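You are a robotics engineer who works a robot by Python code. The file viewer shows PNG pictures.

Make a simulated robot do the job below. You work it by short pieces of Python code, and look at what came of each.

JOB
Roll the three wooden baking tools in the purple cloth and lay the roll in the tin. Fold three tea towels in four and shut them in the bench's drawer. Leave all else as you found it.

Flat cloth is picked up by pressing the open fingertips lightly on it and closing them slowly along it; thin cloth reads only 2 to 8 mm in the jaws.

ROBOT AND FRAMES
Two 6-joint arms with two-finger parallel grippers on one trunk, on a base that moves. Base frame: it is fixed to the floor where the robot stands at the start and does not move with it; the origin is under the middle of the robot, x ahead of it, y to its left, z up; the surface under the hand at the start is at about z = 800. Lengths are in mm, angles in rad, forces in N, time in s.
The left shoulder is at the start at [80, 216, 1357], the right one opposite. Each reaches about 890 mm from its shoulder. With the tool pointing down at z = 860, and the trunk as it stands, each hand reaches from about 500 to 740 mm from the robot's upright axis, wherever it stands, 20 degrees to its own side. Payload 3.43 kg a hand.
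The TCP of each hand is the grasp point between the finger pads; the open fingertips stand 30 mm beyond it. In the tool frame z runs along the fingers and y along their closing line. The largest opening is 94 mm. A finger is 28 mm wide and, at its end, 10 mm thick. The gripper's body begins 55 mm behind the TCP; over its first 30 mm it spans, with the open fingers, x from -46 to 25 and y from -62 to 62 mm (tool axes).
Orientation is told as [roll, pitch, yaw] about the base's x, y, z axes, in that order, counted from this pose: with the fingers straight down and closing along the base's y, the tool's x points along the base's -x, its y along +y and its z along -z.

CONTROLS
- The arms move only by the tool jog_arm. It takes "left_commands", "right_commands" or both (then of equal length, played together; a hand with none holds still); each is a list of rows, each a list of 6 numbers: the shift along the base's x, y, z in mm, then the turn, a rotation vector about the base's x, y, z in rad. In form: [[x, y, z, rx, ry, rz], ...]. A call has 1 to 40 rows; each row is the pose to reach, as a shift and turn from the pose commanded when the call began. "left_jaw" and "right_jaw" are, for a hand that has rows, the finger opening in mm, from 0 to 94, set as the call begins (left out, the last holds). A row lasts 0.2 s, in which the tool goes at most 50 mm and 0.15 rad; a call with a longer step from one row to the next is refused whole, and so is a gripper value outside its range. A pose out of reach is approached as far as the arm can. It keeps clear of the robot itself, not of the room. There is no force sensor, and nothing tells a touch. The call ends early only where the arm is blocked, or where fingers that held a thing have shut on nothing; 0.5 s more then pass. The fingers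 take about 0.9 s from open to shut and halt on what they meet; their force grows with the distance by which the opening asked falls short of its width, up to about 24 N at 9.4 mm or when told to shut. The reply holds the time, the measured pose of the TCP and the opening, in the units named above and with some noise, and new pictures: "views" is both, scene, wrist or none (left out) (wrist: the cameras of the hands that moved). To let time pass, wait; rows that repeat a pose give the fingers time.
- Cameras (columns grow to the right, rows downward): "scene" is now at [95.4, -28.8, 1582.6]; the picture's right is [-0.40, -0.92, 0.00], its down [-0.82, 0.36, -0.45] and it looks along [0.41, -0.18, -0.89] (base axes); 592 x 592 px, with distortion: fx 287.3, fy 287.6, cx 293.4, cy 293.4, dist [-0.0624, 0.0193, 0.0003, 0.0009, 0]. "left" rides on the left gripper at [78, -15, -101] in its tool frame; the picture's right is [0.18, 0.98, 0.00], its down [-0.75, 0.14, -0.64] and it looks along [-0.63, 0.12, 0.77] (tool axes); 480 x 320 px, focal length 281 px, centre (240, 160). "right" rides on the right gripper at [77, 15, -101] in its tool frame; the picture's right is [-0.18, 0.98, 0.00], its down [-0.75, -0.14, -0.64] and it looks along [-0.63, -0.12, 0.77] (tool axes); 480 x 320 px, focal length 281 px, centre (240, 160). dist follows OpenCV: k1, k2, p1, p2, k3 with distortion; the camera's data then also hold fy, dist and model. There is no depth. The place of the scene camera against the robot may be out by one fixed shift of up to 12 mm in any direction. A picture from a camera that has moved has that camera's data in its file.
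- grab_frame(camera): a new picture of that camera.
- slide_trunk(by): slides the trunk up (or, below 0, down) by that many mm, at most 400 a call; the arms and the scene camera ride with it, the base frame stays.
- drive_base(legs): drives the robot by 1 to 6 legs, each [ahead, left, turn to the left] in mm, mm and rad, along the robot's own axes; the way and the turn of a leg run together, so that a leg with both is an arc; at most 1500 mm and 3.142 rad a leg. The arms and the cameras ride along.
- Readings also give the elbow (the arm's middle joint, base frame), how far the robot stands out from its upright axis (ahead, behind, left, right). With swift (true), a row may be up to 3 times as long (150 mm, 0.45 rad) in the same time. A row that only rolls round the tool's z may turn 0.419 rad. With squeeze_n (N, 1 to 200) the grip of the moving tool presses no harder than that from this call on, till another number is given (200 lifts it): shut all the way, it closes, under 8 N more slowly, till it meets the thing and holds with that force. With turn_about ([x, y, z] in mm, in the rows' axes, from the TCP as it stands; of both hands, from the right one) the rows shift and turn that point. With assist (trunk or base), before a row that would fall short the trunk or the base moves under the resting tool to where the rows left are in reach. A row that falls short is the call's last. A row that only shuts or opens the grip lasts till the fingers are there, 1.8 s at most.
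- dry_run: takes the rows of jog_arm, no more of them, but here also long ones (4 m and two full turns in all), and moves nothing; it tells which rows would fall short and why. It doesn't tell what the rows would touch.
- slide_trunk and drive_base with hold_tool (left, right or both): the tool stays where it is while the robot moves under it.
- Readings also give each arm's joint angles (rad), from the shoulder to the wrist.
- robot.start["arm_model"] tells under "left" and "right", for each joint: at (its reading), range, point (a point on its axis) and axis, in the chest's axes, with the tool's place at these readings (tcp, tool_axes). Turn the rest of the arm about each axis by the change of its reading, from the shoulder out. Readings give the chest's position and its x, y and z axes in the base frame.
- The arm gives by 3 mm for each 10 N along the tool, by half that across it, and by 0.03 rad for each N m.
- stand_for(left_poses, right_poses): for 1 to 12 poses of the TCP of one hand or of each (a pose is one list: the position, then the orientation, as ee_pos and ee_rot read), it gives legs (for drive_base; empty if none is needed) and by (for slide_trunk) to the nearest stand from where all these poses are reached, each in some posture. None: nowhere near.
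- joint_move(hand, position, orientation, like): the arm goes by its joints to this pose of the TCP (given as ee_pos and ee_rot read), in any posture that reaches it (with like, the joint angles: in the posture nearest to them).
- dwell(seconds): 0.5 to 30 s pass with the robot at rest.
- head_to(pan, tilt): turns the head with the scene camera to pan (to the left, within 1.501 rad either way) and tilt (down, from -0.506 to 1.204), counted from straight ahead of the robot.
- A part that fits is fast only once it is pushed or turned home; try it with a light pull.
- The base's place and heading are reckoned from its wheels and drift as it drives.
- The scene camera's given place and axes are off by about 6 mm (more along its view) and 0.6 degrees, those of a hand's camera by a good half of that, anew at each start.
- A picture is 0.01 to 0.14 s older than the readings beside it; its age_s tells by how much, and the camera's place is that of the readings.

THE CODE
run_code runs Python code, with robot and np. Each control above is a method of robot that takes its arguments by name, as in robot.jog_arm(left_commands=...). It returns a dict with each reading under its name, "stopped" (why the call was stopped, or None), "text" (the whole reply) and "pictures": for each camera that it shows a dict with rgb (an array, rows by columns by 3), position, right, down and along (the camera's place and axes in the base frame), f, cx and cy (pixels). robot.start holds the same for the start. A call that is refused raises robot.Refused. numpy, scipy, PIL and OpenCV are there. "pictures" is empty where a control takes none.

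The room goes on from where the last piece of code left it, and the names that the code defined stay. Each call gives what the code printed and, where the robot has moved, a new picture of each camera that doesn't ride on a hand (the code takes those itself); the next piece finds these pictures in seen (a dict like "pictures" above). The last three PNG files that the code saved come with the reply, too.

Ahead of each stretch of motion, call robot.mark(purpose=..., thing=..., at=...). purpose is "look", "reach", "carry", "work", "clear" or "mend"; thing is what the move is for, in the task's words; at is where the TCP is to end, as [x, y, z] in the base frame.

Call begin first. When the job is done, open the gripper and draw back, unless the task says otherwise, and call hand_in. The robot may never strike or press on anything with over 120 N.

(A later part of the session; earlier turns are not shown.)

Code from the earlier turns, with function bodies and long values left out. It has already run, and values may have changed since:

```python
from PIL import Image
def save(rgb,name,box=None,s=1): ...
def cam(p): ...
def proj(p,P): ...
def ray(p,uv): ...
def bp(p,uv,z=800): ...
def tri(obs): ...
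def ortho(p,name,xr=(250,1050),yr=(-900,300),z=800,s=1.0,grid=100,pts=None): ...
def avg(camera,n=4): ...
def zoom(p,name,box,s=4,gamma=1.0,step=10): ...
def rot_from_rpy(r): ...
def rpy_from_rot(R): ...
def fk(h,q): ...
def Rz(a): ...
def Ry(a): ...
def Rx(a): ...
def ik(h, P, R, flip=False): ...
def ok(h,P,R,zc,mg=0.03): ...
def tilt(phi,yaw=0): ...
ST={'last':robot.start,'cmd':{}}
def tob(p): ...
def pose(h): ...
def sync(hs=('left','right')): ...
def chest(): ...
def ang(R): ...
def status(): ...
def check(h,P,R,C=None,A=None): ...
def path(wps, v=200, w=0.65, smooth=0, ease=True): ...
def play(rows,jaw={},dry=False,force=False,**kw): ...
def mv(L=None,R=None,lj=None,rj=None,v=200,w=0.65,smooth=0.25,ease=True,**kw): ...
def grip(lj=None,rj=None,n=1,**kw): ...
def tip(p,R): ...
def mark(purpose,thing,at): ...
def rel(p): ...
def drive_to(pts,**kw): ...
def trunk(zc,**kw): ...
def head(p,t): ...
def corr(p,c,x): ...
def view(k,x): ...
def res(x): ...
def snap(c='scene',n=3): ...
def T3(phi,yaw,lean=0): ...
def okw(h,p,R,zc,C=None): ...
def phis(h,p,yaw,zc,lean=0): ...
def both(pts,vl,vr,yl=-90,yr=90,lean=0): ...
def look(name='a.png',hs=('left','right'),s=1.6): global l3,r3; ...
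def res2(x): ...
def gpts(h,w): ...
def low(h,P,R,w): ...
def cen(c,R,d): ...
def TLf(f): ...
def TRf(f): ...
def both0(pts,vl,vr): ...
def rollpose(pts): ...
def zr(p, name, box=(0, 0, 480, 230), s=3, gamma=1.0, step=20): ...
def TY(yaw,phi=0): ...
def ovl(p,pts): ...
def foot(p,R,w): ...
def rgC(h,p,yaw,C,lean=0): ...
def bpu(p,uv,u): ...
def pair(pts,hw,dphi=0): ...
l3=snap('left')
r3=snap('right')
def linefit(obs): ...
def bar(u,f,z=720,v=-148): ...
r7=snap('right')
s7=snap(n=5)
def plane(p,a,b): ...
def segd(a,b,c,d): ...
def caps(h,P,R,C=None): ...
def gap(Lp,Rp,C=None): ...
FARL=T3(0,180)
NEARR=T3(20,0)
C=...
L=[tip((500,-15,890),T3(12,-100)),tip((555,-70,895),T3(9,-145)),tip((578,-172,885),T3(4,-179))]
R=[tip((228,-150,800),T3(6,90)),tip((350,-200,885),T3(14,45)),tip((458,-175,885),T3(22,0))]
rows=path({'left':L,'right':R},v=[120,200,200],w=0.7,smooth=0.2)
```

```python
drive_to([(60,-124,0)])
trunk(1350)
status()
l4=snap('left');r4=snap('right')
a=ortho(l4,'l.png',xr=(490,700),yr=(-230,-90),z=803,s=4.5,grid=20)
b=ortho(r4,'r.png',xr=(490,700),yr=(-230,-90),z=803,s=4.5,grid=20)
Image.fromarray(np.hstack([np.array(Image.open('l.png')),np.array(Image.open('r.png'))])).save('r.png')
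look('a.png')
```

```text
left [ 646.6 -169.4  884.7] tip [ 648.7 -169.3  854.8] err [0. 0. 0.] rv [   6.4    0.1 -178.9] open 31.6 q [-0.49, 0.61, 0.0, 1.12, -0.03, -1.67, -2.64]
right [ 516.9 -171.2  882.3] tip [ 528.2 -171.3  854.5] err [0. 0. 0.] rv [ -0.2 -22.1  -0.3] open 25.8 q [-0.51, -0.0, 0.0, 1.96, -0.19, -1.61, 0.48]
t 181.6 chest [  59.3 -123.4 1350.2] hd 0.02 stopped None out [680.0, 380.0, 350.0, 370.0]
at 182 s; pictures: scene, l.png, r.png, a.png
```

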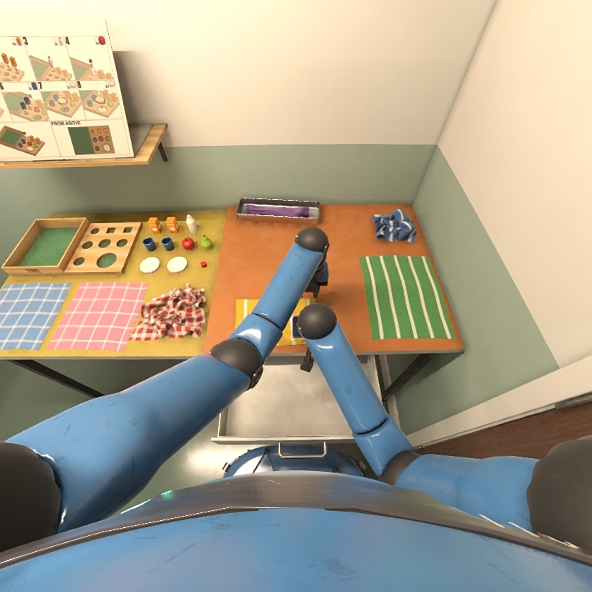

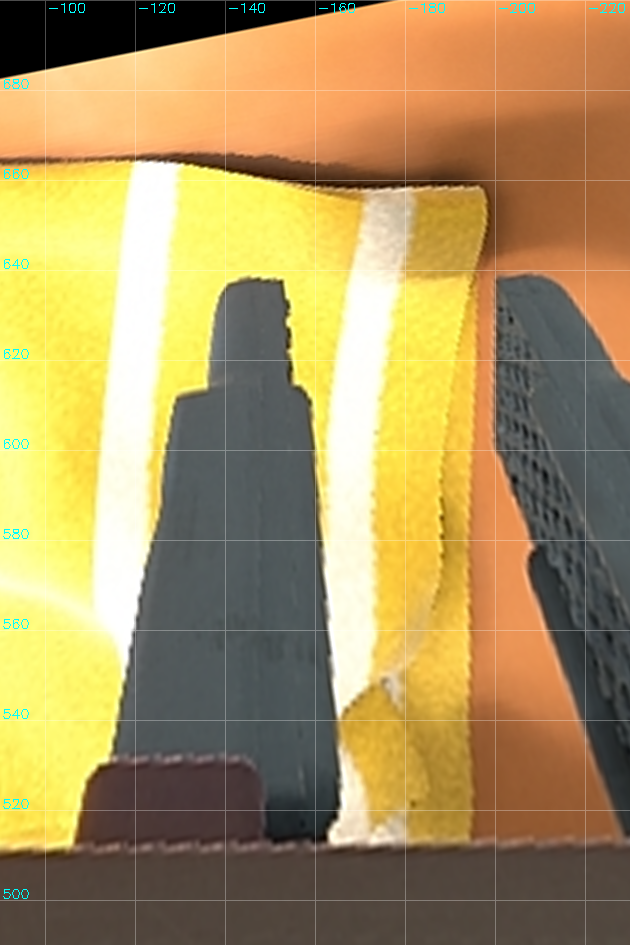

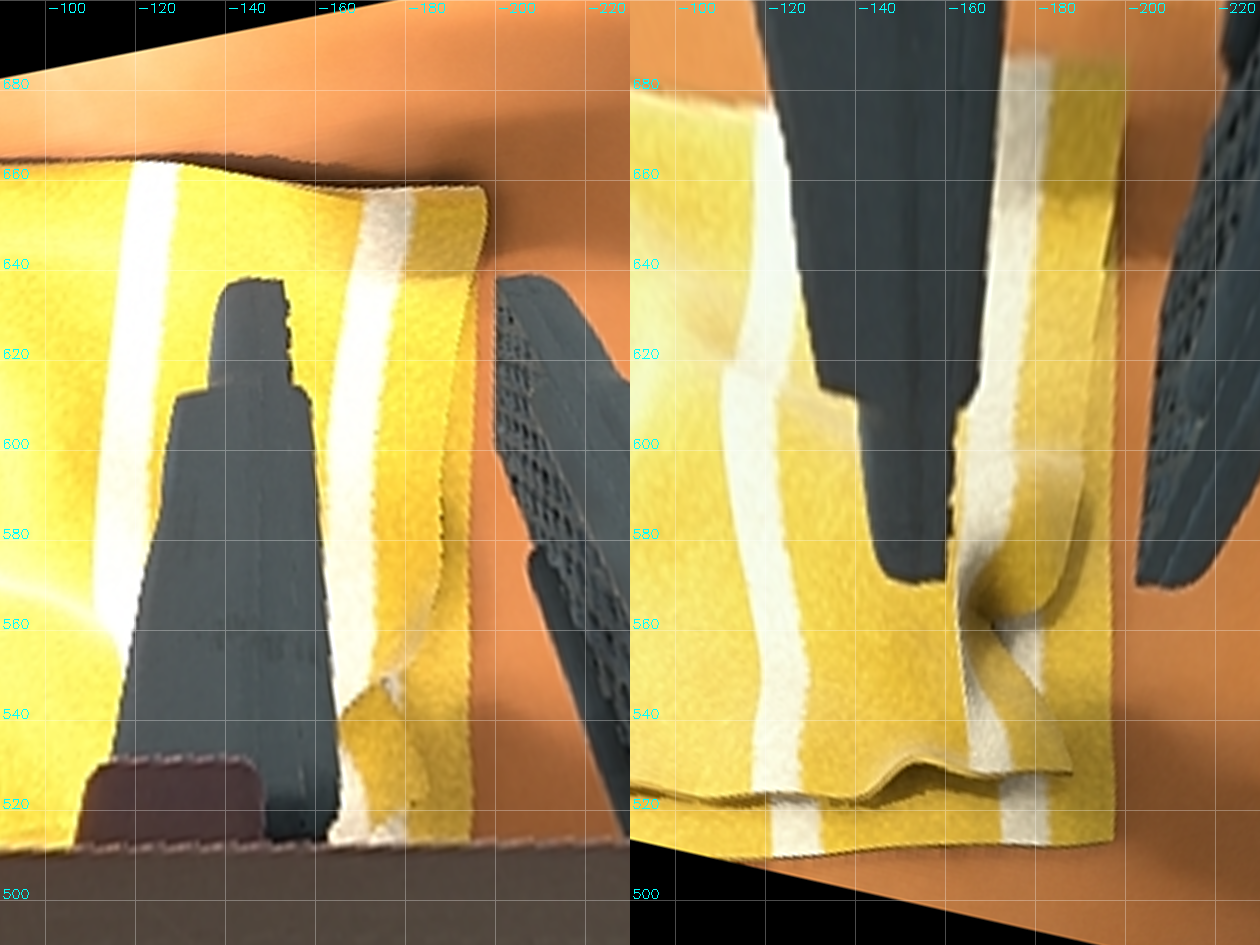

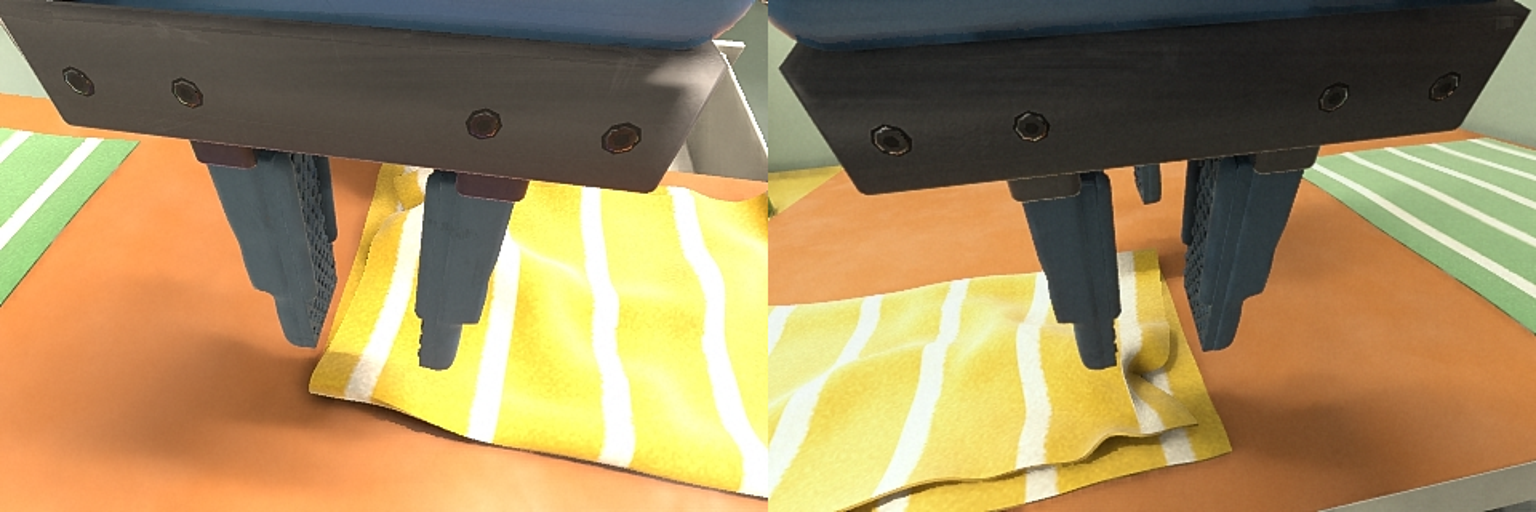

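```python
FARL=T3(0,180);NEARR=Rx(np.radians(1.0))@T3(20,0)
print((NEARR[:,1]*20).round(2))
mark('reach','yellow tea towel',(529,-170,832))
mv([tip((646,-173,815),FARL),tip((646,-173,800),FARL)],[tip((540,-170,818),NEARR),tip((540,-170,804),NEARR)],lj=34,rj=36,v=[80,30],smooth=0.1)
status()
look('b.png')
mark('work','yellow tea towel',(529,-157,832))
ds=(0,2,4.5,7,9.5,12,13)
play({'left':[tip((646,-173+d,800),FARL) for d in ds],'right':[tip((540,-170+d,804),NEARR) for d in ds]},{'left':0,'right':0},squeeze_n=7)
status()
look('a.png')
```

```text
[ 0.  20.   0.3]
left [ 645.6 -173.1  832.2] tip [ 645.6 -173.1  802.2] err [-0.4 -0.1  2.2] rv [  0.   0. 180.] open 33.6 q [-0.48, 0.68, 0.0, 0.83, 0.0, -1.51, -2.66]
right [ 529.9 -170.3  834.7] tip [ 540.1 -169.8  806.5] err [0.1 0.2 2.5] rv [  1.  -20.   -0.2] open 35.8 q [-0.48, 0.02, 0.0, 1.79, -0.14, -1.49, 0.47]
t 183.4 chest [  58.4 -123.2 1350.3] hd 0.02 stopped None out [690.0, 380.0, 350.0, 370.0]
left [ 646.4 -161.6  832.5] tip [ 646.3 -161.8  802.5] err [ 0.4 -1.6  2.5] rv [  0.2   0.4 179.8] open 2.5 q [-0.46, 0.66, 0.0, 0.87, 0.0, -1.53, -2.68]
right [ 529.8 -157.9  834.9] tip [ 540.1 -157.5  806.7] err [ 0.  -0.4  2.7] rv [  0.8 -20.1  -0.4] open 3.9 q [-0.51, 0.04, 0.0, 1.77, -0.16, -1.49, 0.5]
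t 187.5 chest [  58.4 -123.6 1350.2] hd 0.02 stopped None out [690.0, 380.0, 350.0, 370.0]
at 188 s; pictures: scene, b.png, a.png
```

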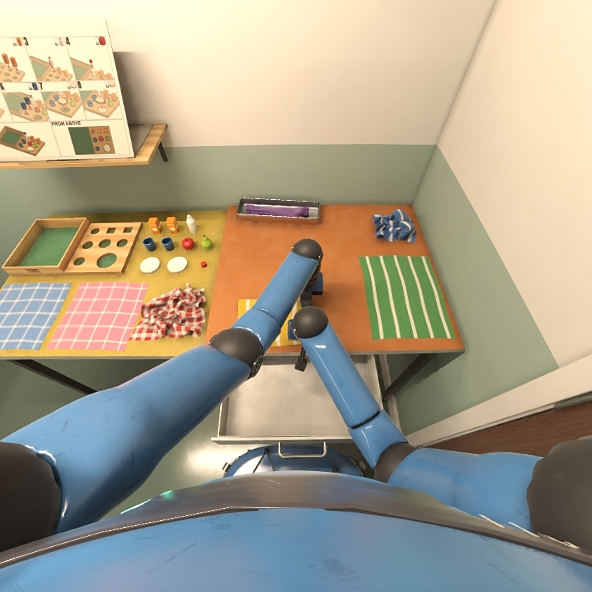

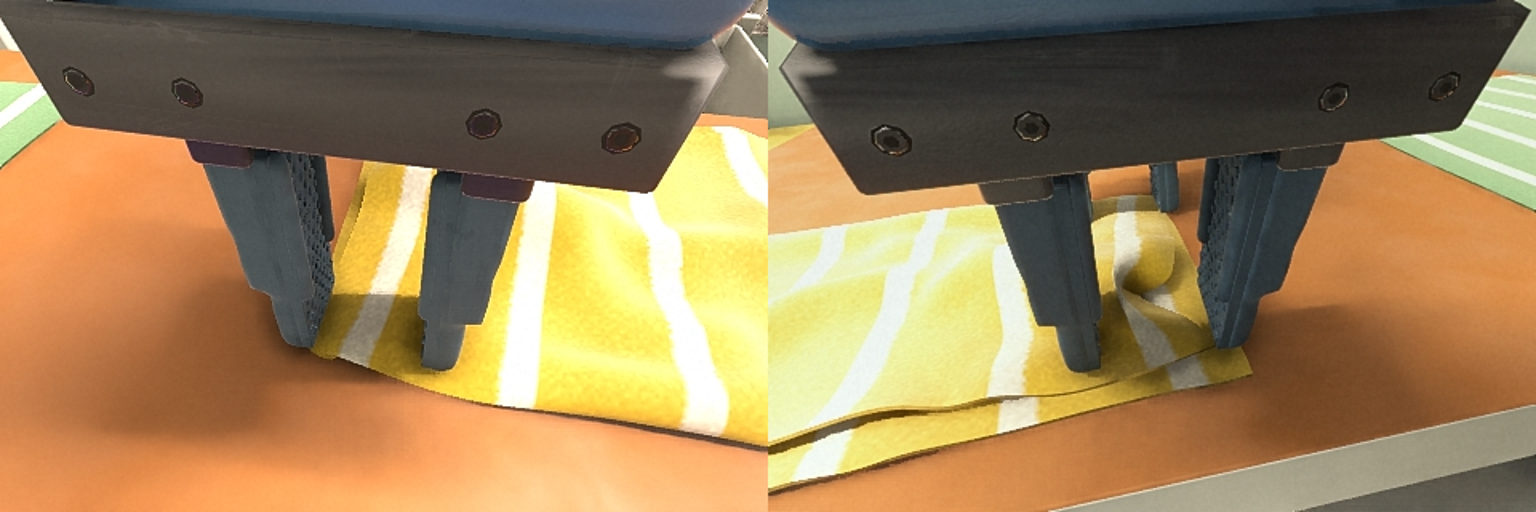

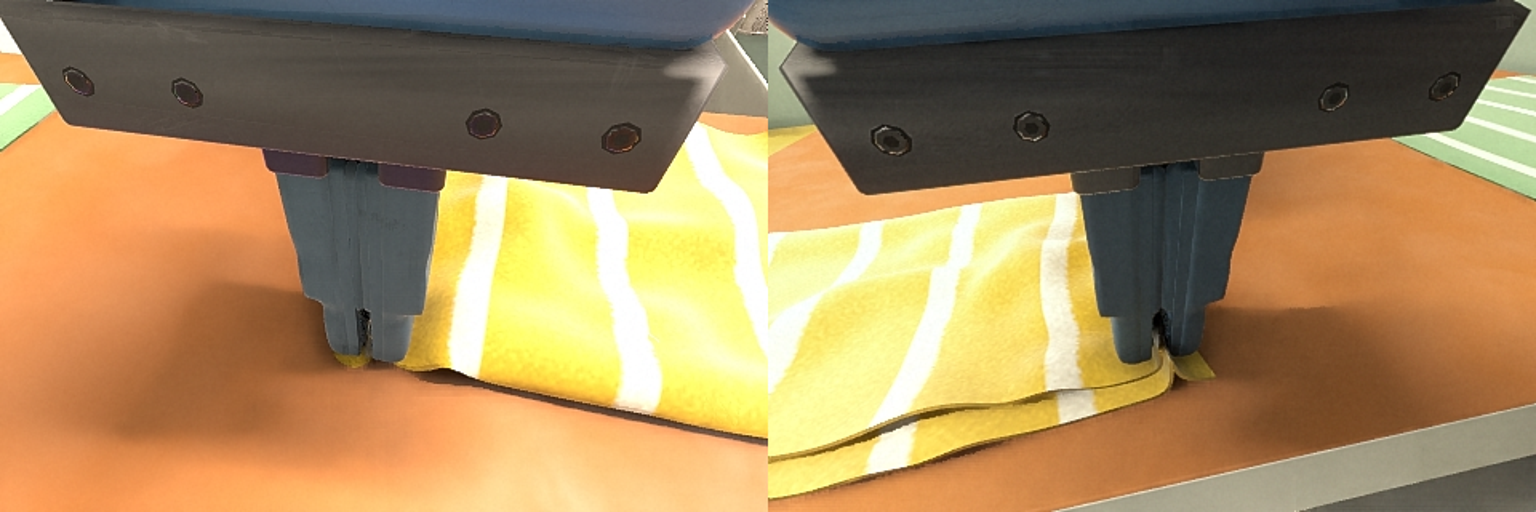

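```python
mark('carry','yellow tea towel',(455,36,1050))
mv([tip((644,-152,835),T3(2,180))],[tip((538,-149,839),T3(20,0))],lj=0,rj=0,squeeze_n=20,v=80)
print(ST['last']['left_opening'],ST['last']['right_opening'])
trunk(1500)
status()
look('b.png')
def held(c,a,hw=53,phi=0,lr=20,ll=0):
    # c: middle between the fingertips; a: 0 = left hand far, 90 = side by side
    Q=Ry(-np.radians(phi))@Rz(np.radians(a));c=np.array(c,float)
    return tip(c+Q@[hw,0,0],Q@T3(-ll,180.0)),tip(c+Q@[-hw,0,4*lr/20],Q@T3(lr,0))
W=[held((570,-125,1005),22,phi=4),held((515,-70,1022),60,phi=7,lr=17,ll=2),held((462,-20,1022),90,phi=9,lr=14,ll=4)]
rows=path({'left':[w[0] for w in W],'right':[w[1] for w in W]},v=120,w=0.5,smooth=0.3)
print([gap(a,b) for a,b in zip(rows['left'],rows['right'])][::2]);print(play(rows,dry=True))
```

```text
2.2 3.4
left [ 644.  -153.9 1009.3] tip [ 644.9 -153.9  979.3] err [0. 0. 0.] rv [ -2.7   0.2 179.9] open 2.2 q [-0.46, 0.6, 0.0, 1.06, -0.01, -1.64, -2.69]
right [ 528.  -152.6 1001.5] tip [ 538.3 -152.4  973.3] err [0. 0. 0.] rv [  0.4 -20.1   0.1] open 3.4 q [-0.53, 0.04, 0.0, 1.82, -0.17, -1.55, 0.5]
t 191.6 chest [  59.9 -123.5 1499.7] hd 0.02 stopped None out [690.0, 380.0, 350.0, 370.0]
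[(-1, 'fore', 'wrist'), (20, 'fore', 'wrist'), (33, 'blk', 'blk'), (30, 'blk', 'blk'), (29, 'blk', 'blk'), (31, 'blk', 'blk'), (31, 'blk', 'blk'), (30, 'blk', 'blk'), (32, 'blk', 'blk')]
True
at 192 s; pictures: scene, b.png
```

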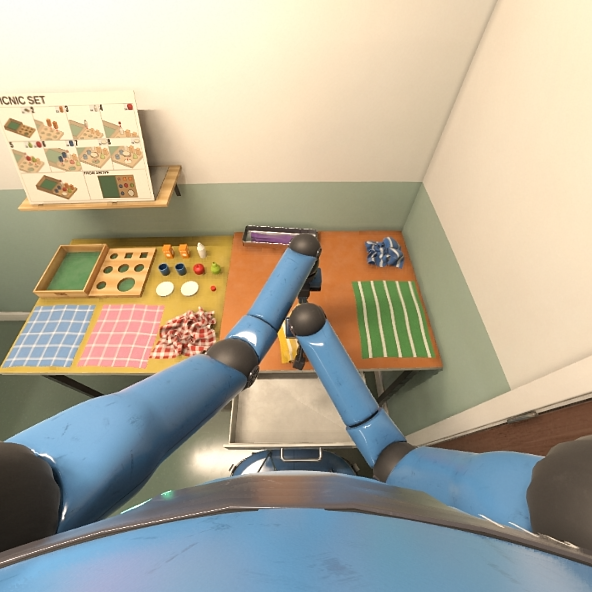

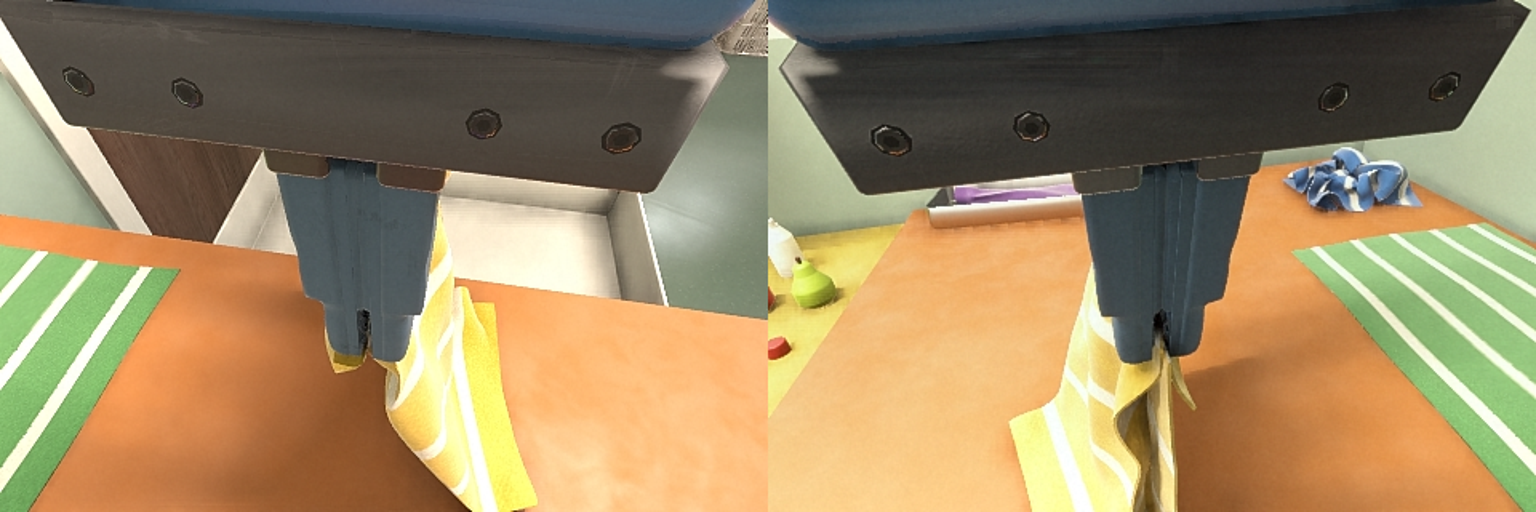

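```python
play(rows)
status()
look('b.png')
s3=snap(n=1);zoom(s3,'o.png',(190,290,410,470),5.5)
```

```text
left [ 456.9   35.1 1052.5] tip [ 461.7   33.  1023. ] err [-0.4 -0.   0.9] rv [  4.  -10.4 -90.1] open 2.2 q [-0.15, -0.13, 0.0, 2.19, 0.05, -1.9, -1.41]
right [ 457.5  -79.5 1054.4] tip [ 462.   -72.3 1025.6] err [0.5 0.7 0.9] rv [  4.  -17.9  90.2] open 3.4 q [-0.63, 0.05, 0.0, 1.99, 0.11, -1.77, -0.92]
t 195.8 chest [  59.7 -123.3 1499.8] hd 0.02 stopped None out [440.0, 380.0, 350.0, 370.0]
at 196 s; pictures: scene, b.png, o.png
```

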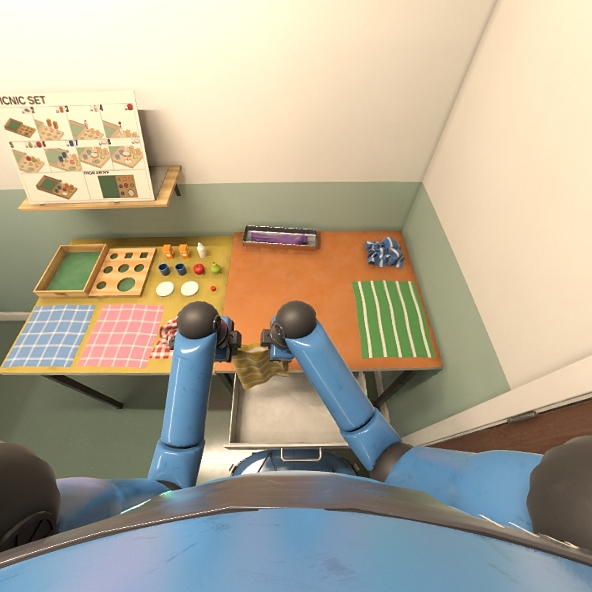

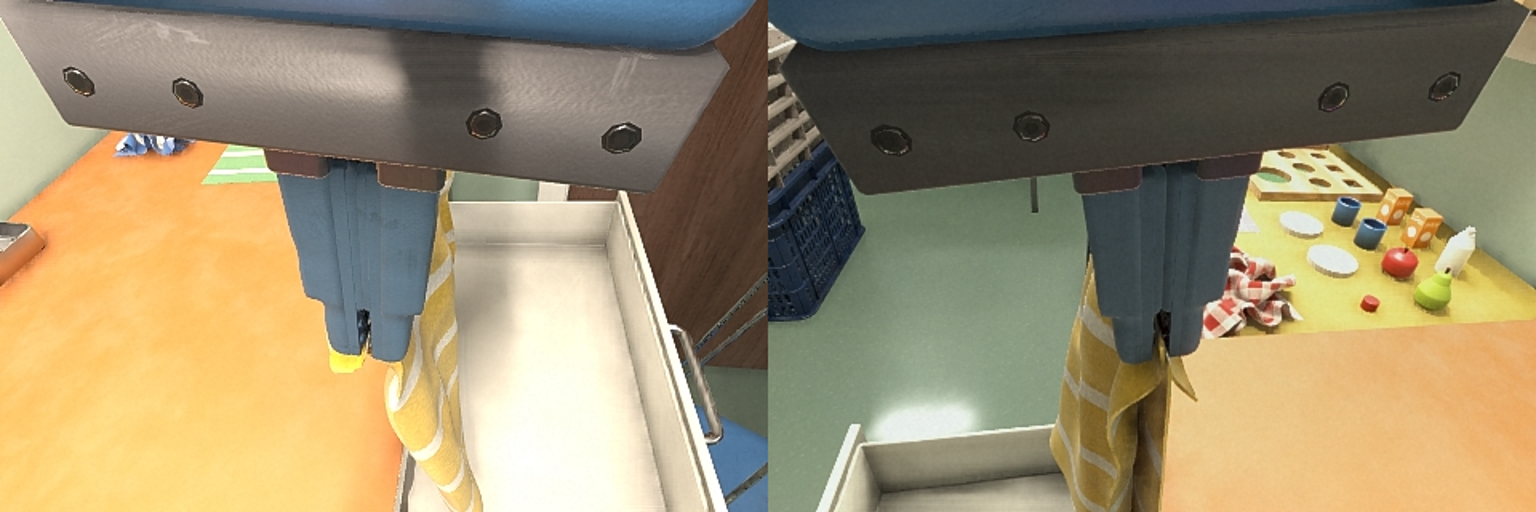

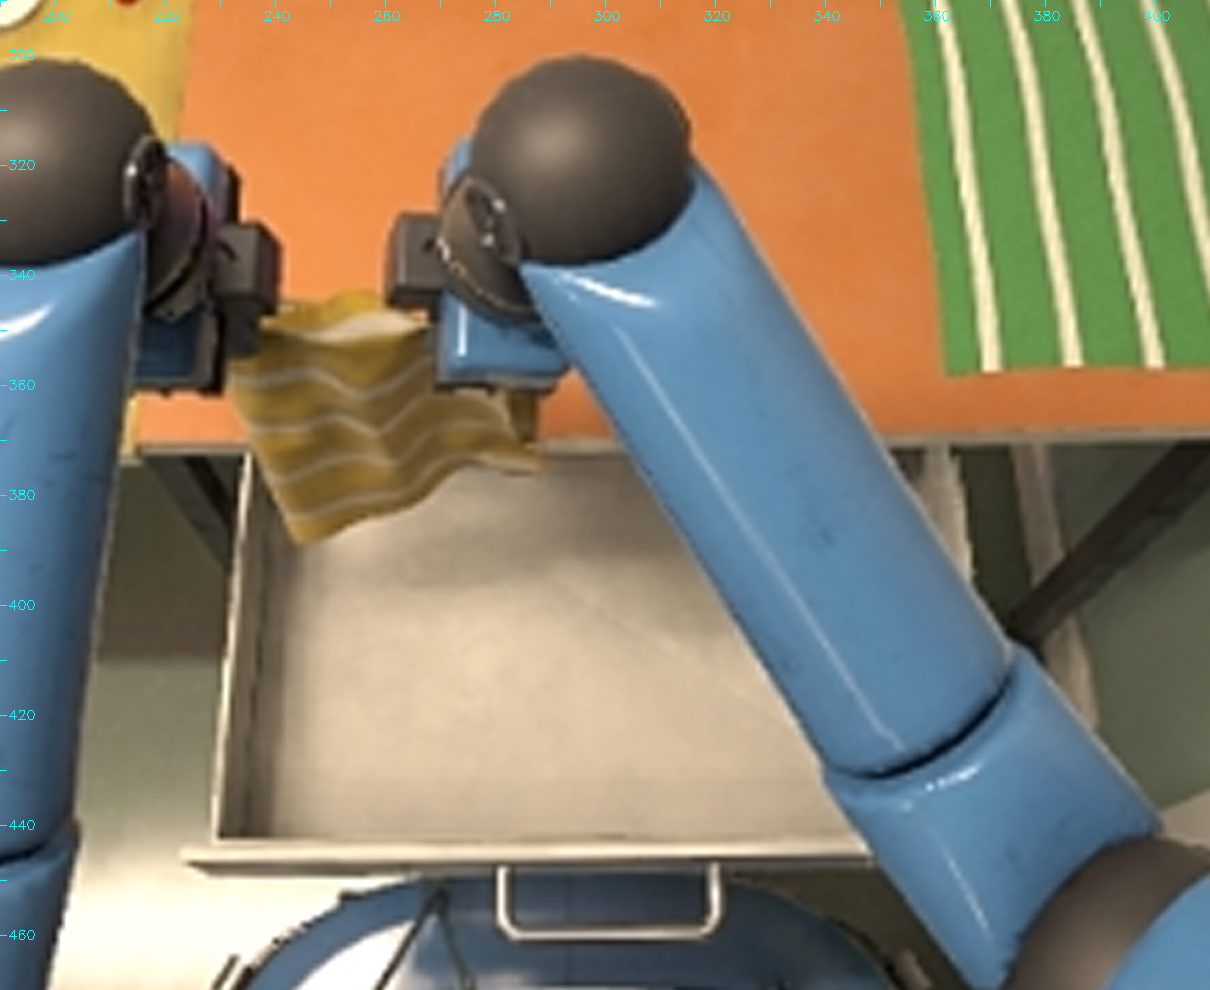

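```python
l4=snap('left',2);r4=snap('right',2);s4=snap(n=2)
zr(l4,'l.png',(0,0,280,230),4,0.8);zr(r4,'r.png',(200,0,480,230),4,0.8)
Image.fromarray(np.hstack([np.array(Image.open('l.png'))[:,400:],np.array(Image.open('r.png'))])).save('r.png')
zoom(s4,'o.png',(210,330,410,470),6)
```

```text
at 196 s; pictures: l.png, r.png, o.png
```

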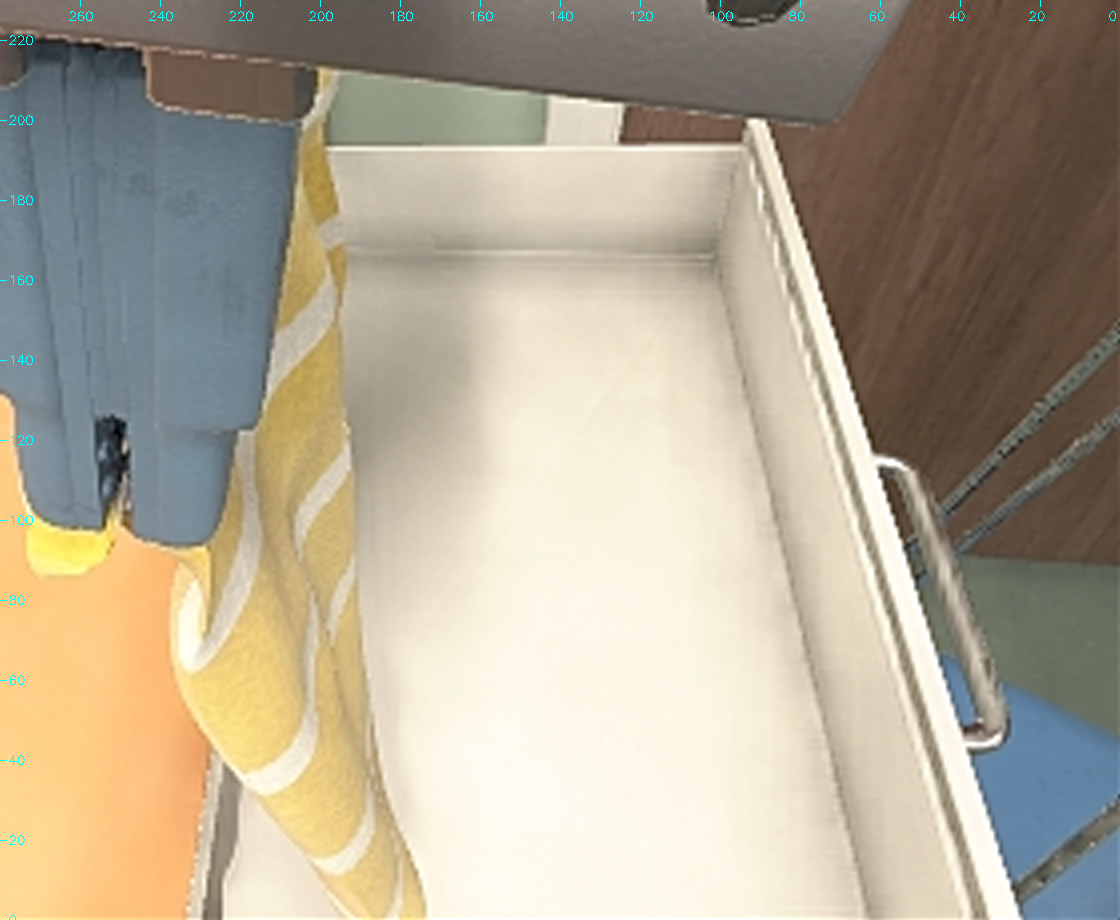

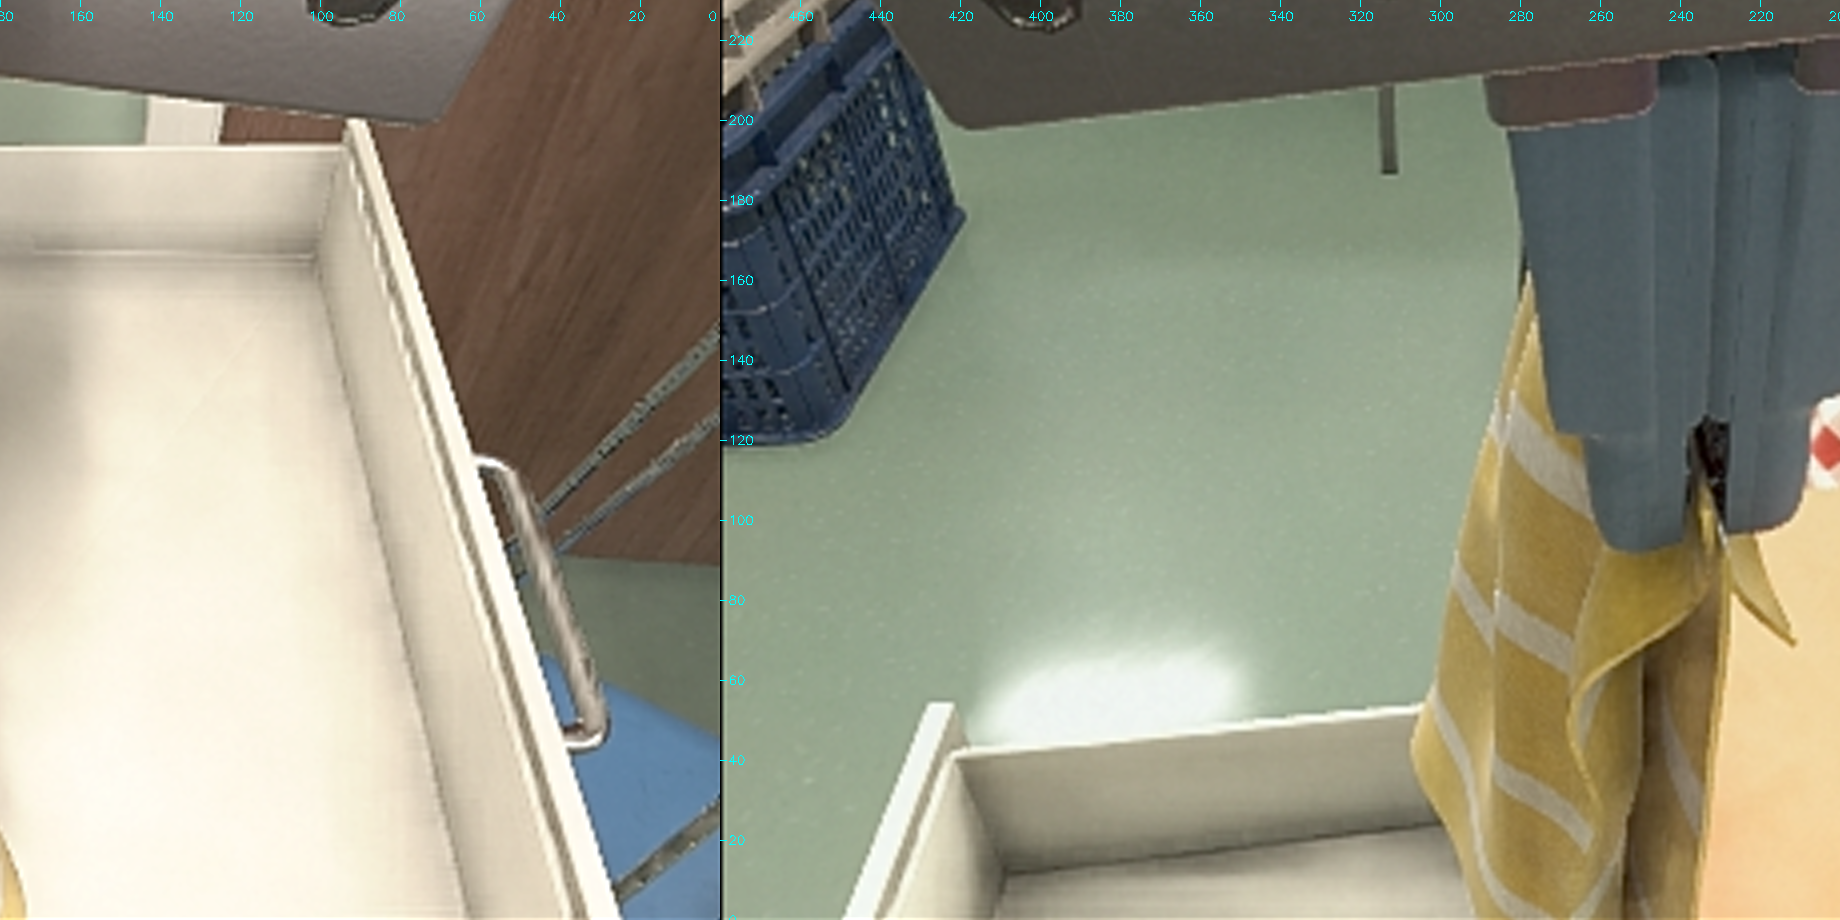

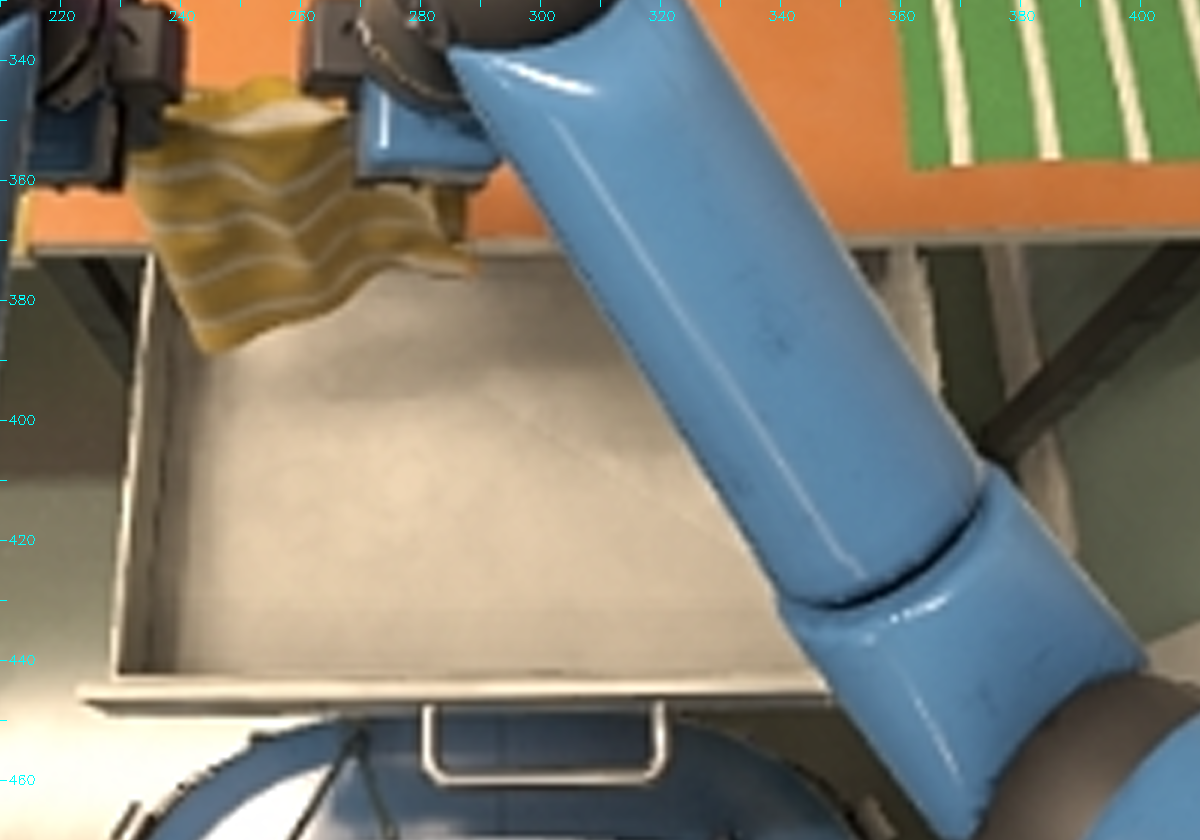

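```python
print('top FL corner',tri([(r4,(421.5,41.5)),(s4,(229,443))]))
print('panel corner',tri([(r4,(428,54.5)),(s4,(222.8,445.8))]))
P=tri([(r4,(421.5,41.5)),(s4,(229,443))])[0]
def bpv(p,uv,v):
    C,d=ray(p,uv);return C+d*((v-C[1])/d[:,1])[:,None]
print('floor FL',bpv(r4,[(409.5,12)],P[1]-1),bpu(r4,[(409.5,12)],P[0]+1))
print('right top',bp(l4,[(95,193.5),(190,193.3)],P[2]),'floor R',bpu(l4,[(101.5,165.5),(63,0)],P[0]+1))
print('towel BL',tri([(s4,(244.5,388.5)),(r4,(307,43))]))
```

```text
top FL corner (array([273. ,  67.5, 775.5]), [0.1, 0.1])
panel corner (array([263.8,  82.3, 784.9]), [1.0, 1.0])
floor FL [[272.4  66.5 704.6]] [[274.  64. 709.]]
right top [[ 279.6 -345.   775.5]
 [ 460.  -345.   775.5]] floor R [[ 274.  -356.   690.3]
 [ 274.   -29.7  692.7]]
towel BL (array([421.6,  26.4, 817.1]), [1.9, 1.9])
at 196 s; pictures: none, as the robot has not moved
```

```python
def mvh(W,**kw): return mv([w[0] for w in W],[w[1] for w in W],**kw)
mark('carry','yellow tea towel',(450,35,945))
mvh([held((448,-22,1000),84,hw=55,phi=7,lr=14,ll=4),held((448,-22,915),80,hw=56.5,phi=2,lr=14,ll=4)],v=110)
status()
look('b.png')
s3=snap(n=1);zoom(s3,'o.png',(190,310,370,460),6.5)
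```

```text
left [456.8  35.9 945.4] tip [457.4  33.6 915.5] err [-0.3  0.2  0.1] rv [  -2.    -4.7 -100.2] open 2.2 q [-0.13, -0.11, 0.0, 1.84, 0.07, -1.7, -1.61]
right [436.1 -84.1 947.2] tip [438.5 -77.  918.2] err [0.3 0.7 0.7] rv [  8.2 -13.4  79.7] open 3.4 q [-0.63, -0.02, 0.0, 1.74, 0.14, -1.51, -0.76]
t 198.3 chest [  59.6 -123.2 1499.8] hd 0.02 stopped None out [450.0, 380.0, 350.0, 370.0]
at 200 s; pictures: scene, b.png, o.png
```

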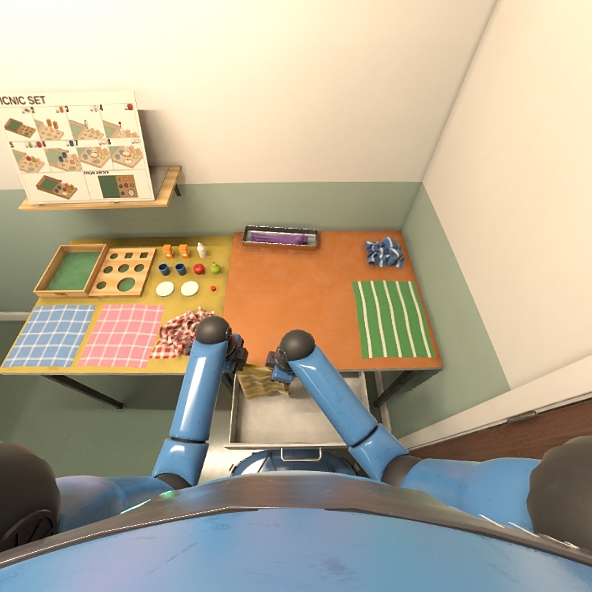

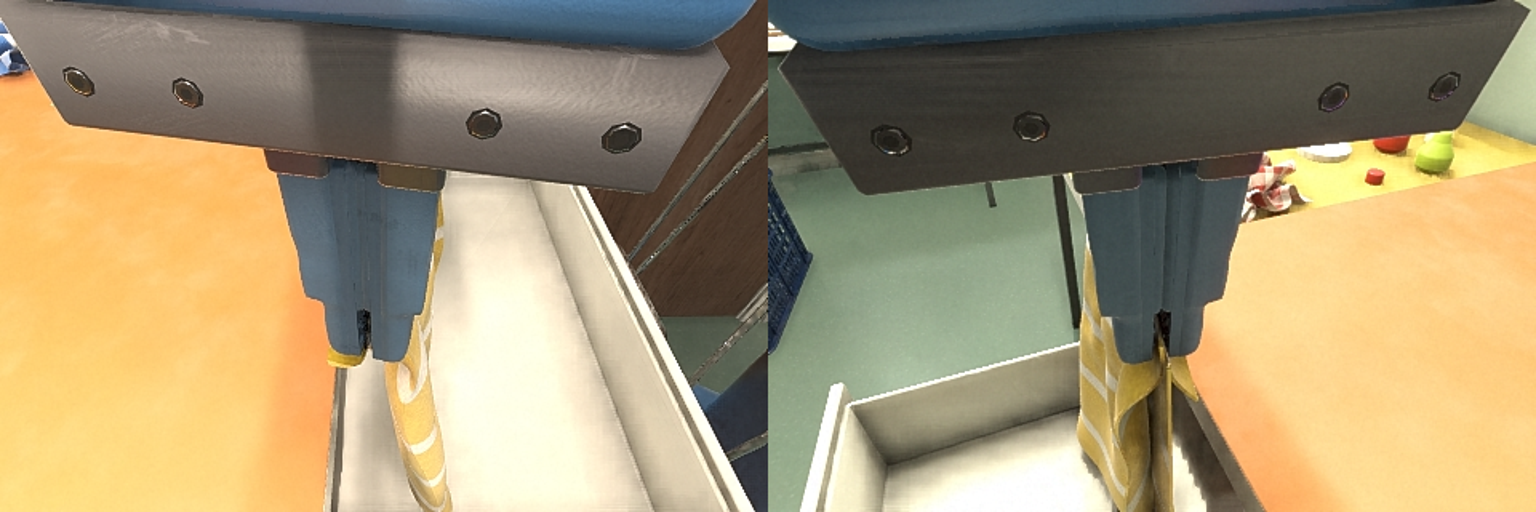

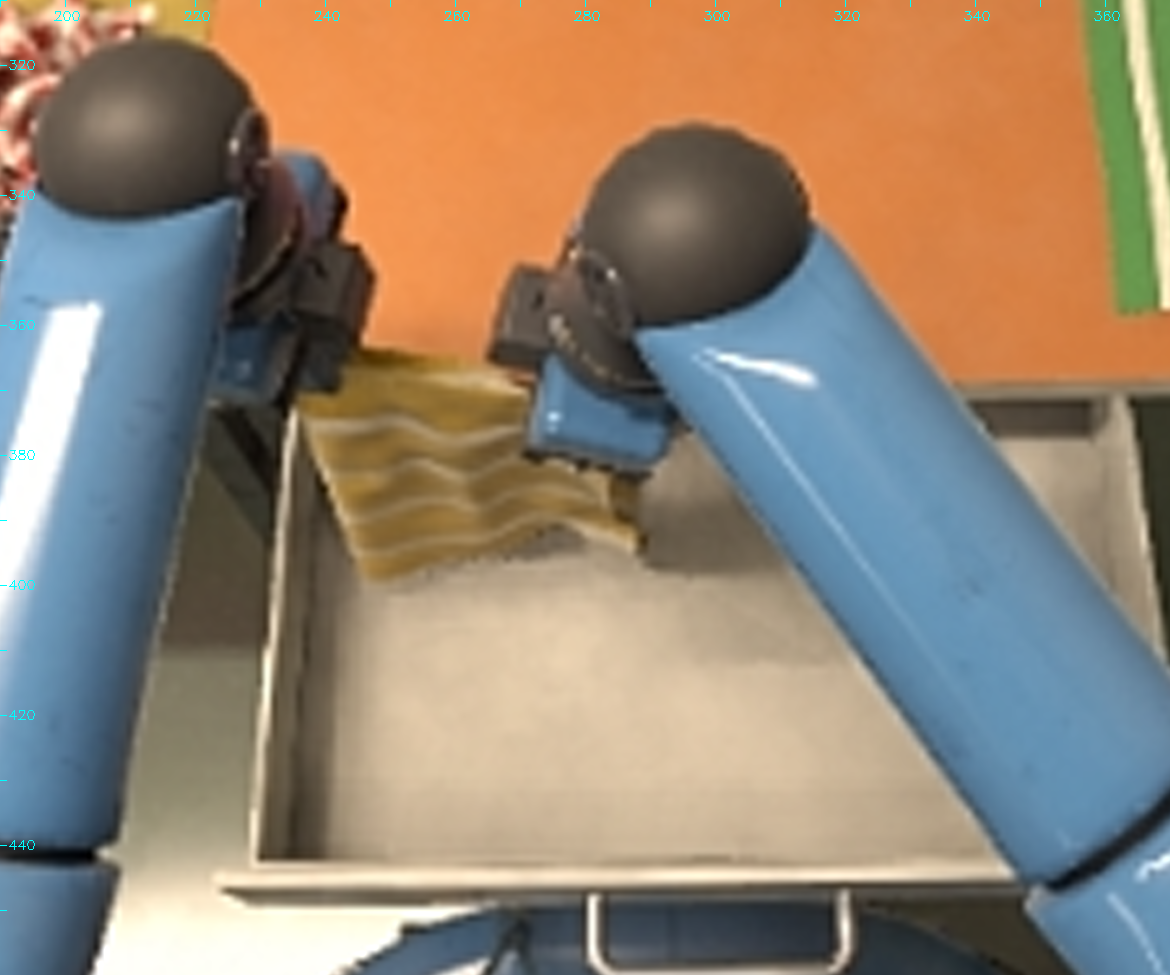

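```python
mark('work','yellow tea towel',(312,35,808))
mvh([held((436,-21,898),81,hw=56.5,phi=1,lr=14,ll=4),held((398,-20,864),84,hw=56.5,phi=-3,lr=14,ll=4),held((352,-19,822),87,hw=56.5,phi=-6,lr=14,ll=4),held((306,-18,780),89,hw=56.5,phi=-8,lr=14,ll=4)],v=90,smooth=0.15)
status()
look('b.png')
s3=snap(n=2);ortho(s3,'o.png',xr=(230,520),yr=(-200,120),z=698,s=3,grid=50)
```

```text
left [310.9  40.5 810.4] tip [306.7  38.3 780.8] err [-0.3 -0.1  0.9] rv [ -9.6   3.1 -90.6] open 2.2 q [-0.18, -0.34, 0.0, 1.6, 0.1, -1.38, -1.42]
right [309.6 -81.4 812.6] tip [305.7 -74.2 783.7] err [0.3 0.4 0.8] rv [16.9 -4.6 86.9] open 3.4 q [-0.81, -0.12, 0.0, 1.4, 0.28, -1.21, -0.81]
t 202.5 chest [  59.3 -123.3 1499.8] hd 0.02 stopped None out [340.0, 380.0, 350.0, 370.0]
at 203 s; pictures: scene, b.png, o.png
```

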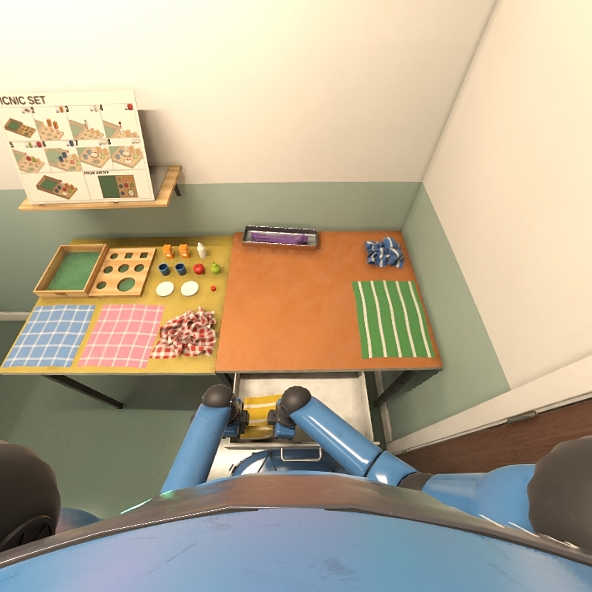

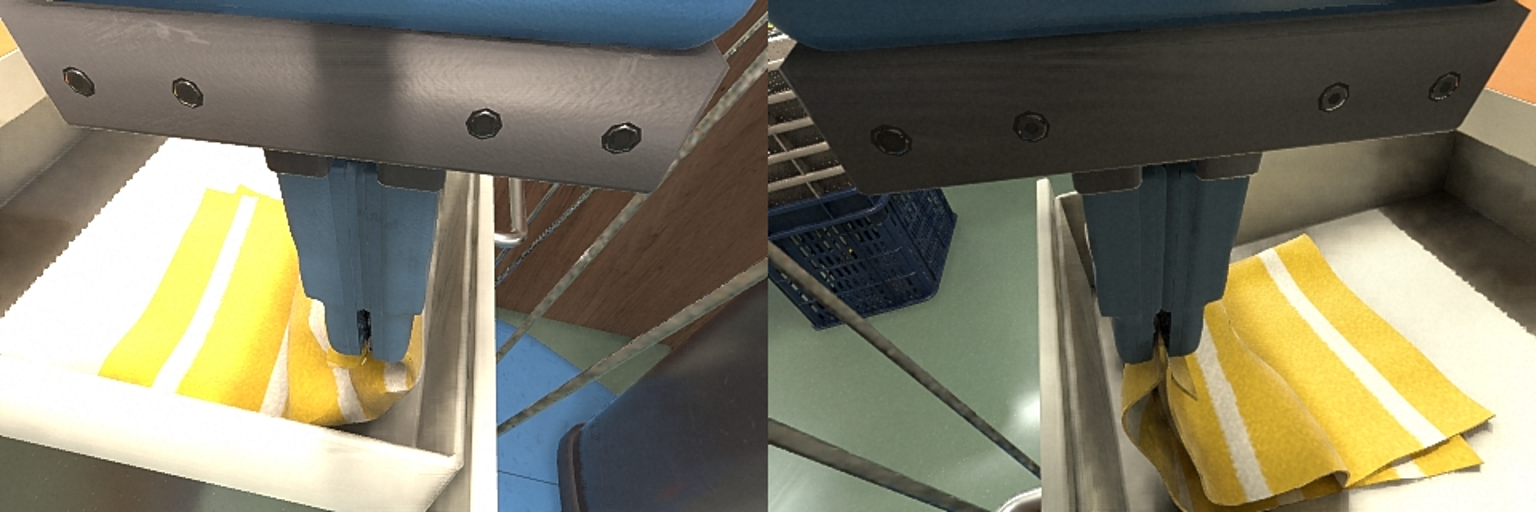

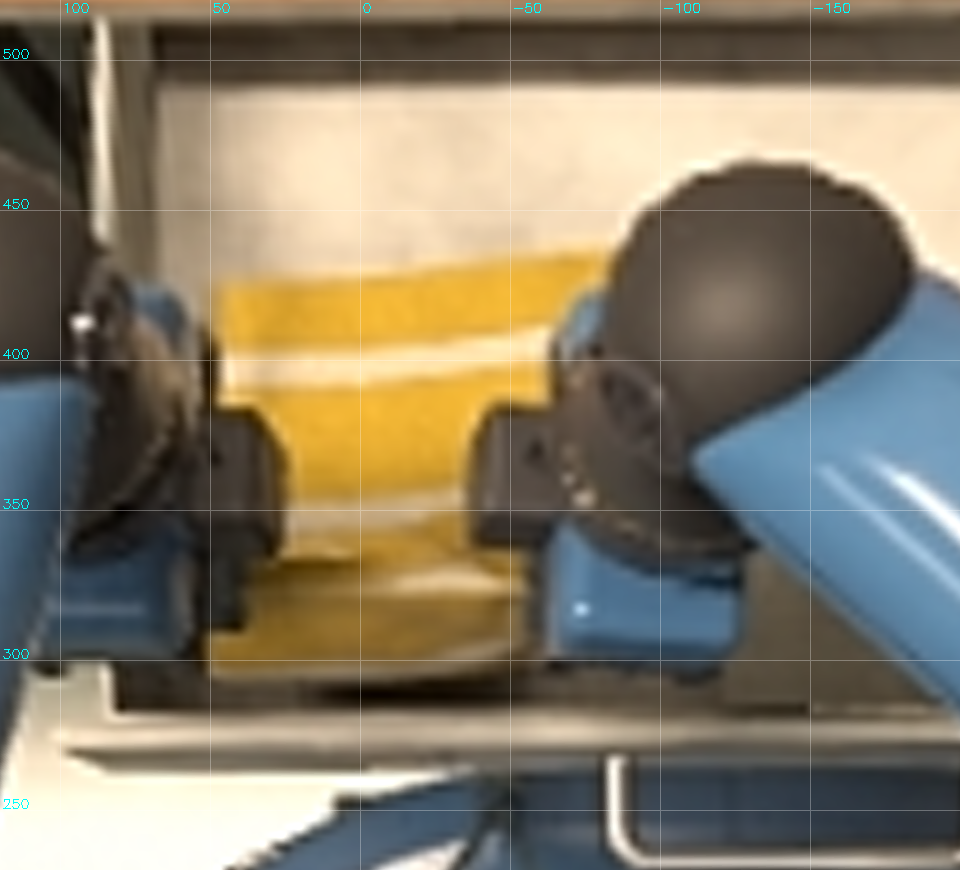

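```python
def px(x,y,s=1.6,right=False): return (479.5-(x-(768 if right else 0))/s,319.5-y/s)
P,e=tri([(l3,px(207,189)),(r3,px(1481,465,right=True))]);print(P,e)
print(bp(r3,[px(1305,234,right=True),px(1494,415,right=True)],P[2]+3))
mark('work','yellow tea towel',(397,35,748))
mvh([held((330,-18,768),90,hw=56.5,phi=-8,lr=14,ll=4),held((368,-18,742),92,hw=56.5,phi=-6,lr=14,ll=4),held((399,-18,720),94,hw=56.5,phi=-2,lr=14,ll=4)],v=80,smooth=0.15)
status()
look('b.png')
s3=snap(n=2);ortho(s3,'o.png',xr=(230,520),yr=(-200,120),z=702,s=3,grid=50)
```

```text
[ 436.2 -107.3  683.8] [8.3, 8.3]
[[436.8  69.2 686.8]
 [446.4 -92.5 686.8]]
left [396.5  40.2 750.7] tip [395.5  38.  720.8] err [ 0.5 -0.3  0.6] rv [ -4.7  -1.6 -85.9] open 2.2 q [-0.14, -0.1, 0.0, 1.18, 0.08, -1.11, -1.4]
right [405.1 -80.9 752.9] tip [403.7 -73.7 723.8] err [0.6 0.7 1.2] rv [12.9 -9.3 93. ] open 3.4 q [-0.65, 0.15, 0.0, 0.87, 0.28, -0.94, -1.14]
t 205.4 chest [  59.7 -123.2 1499.8] hd 0.02 stopped None out [410.0, 380.0, 350.0, 370.0]
at 205 s; pictures: scene, b.png, o.png
```

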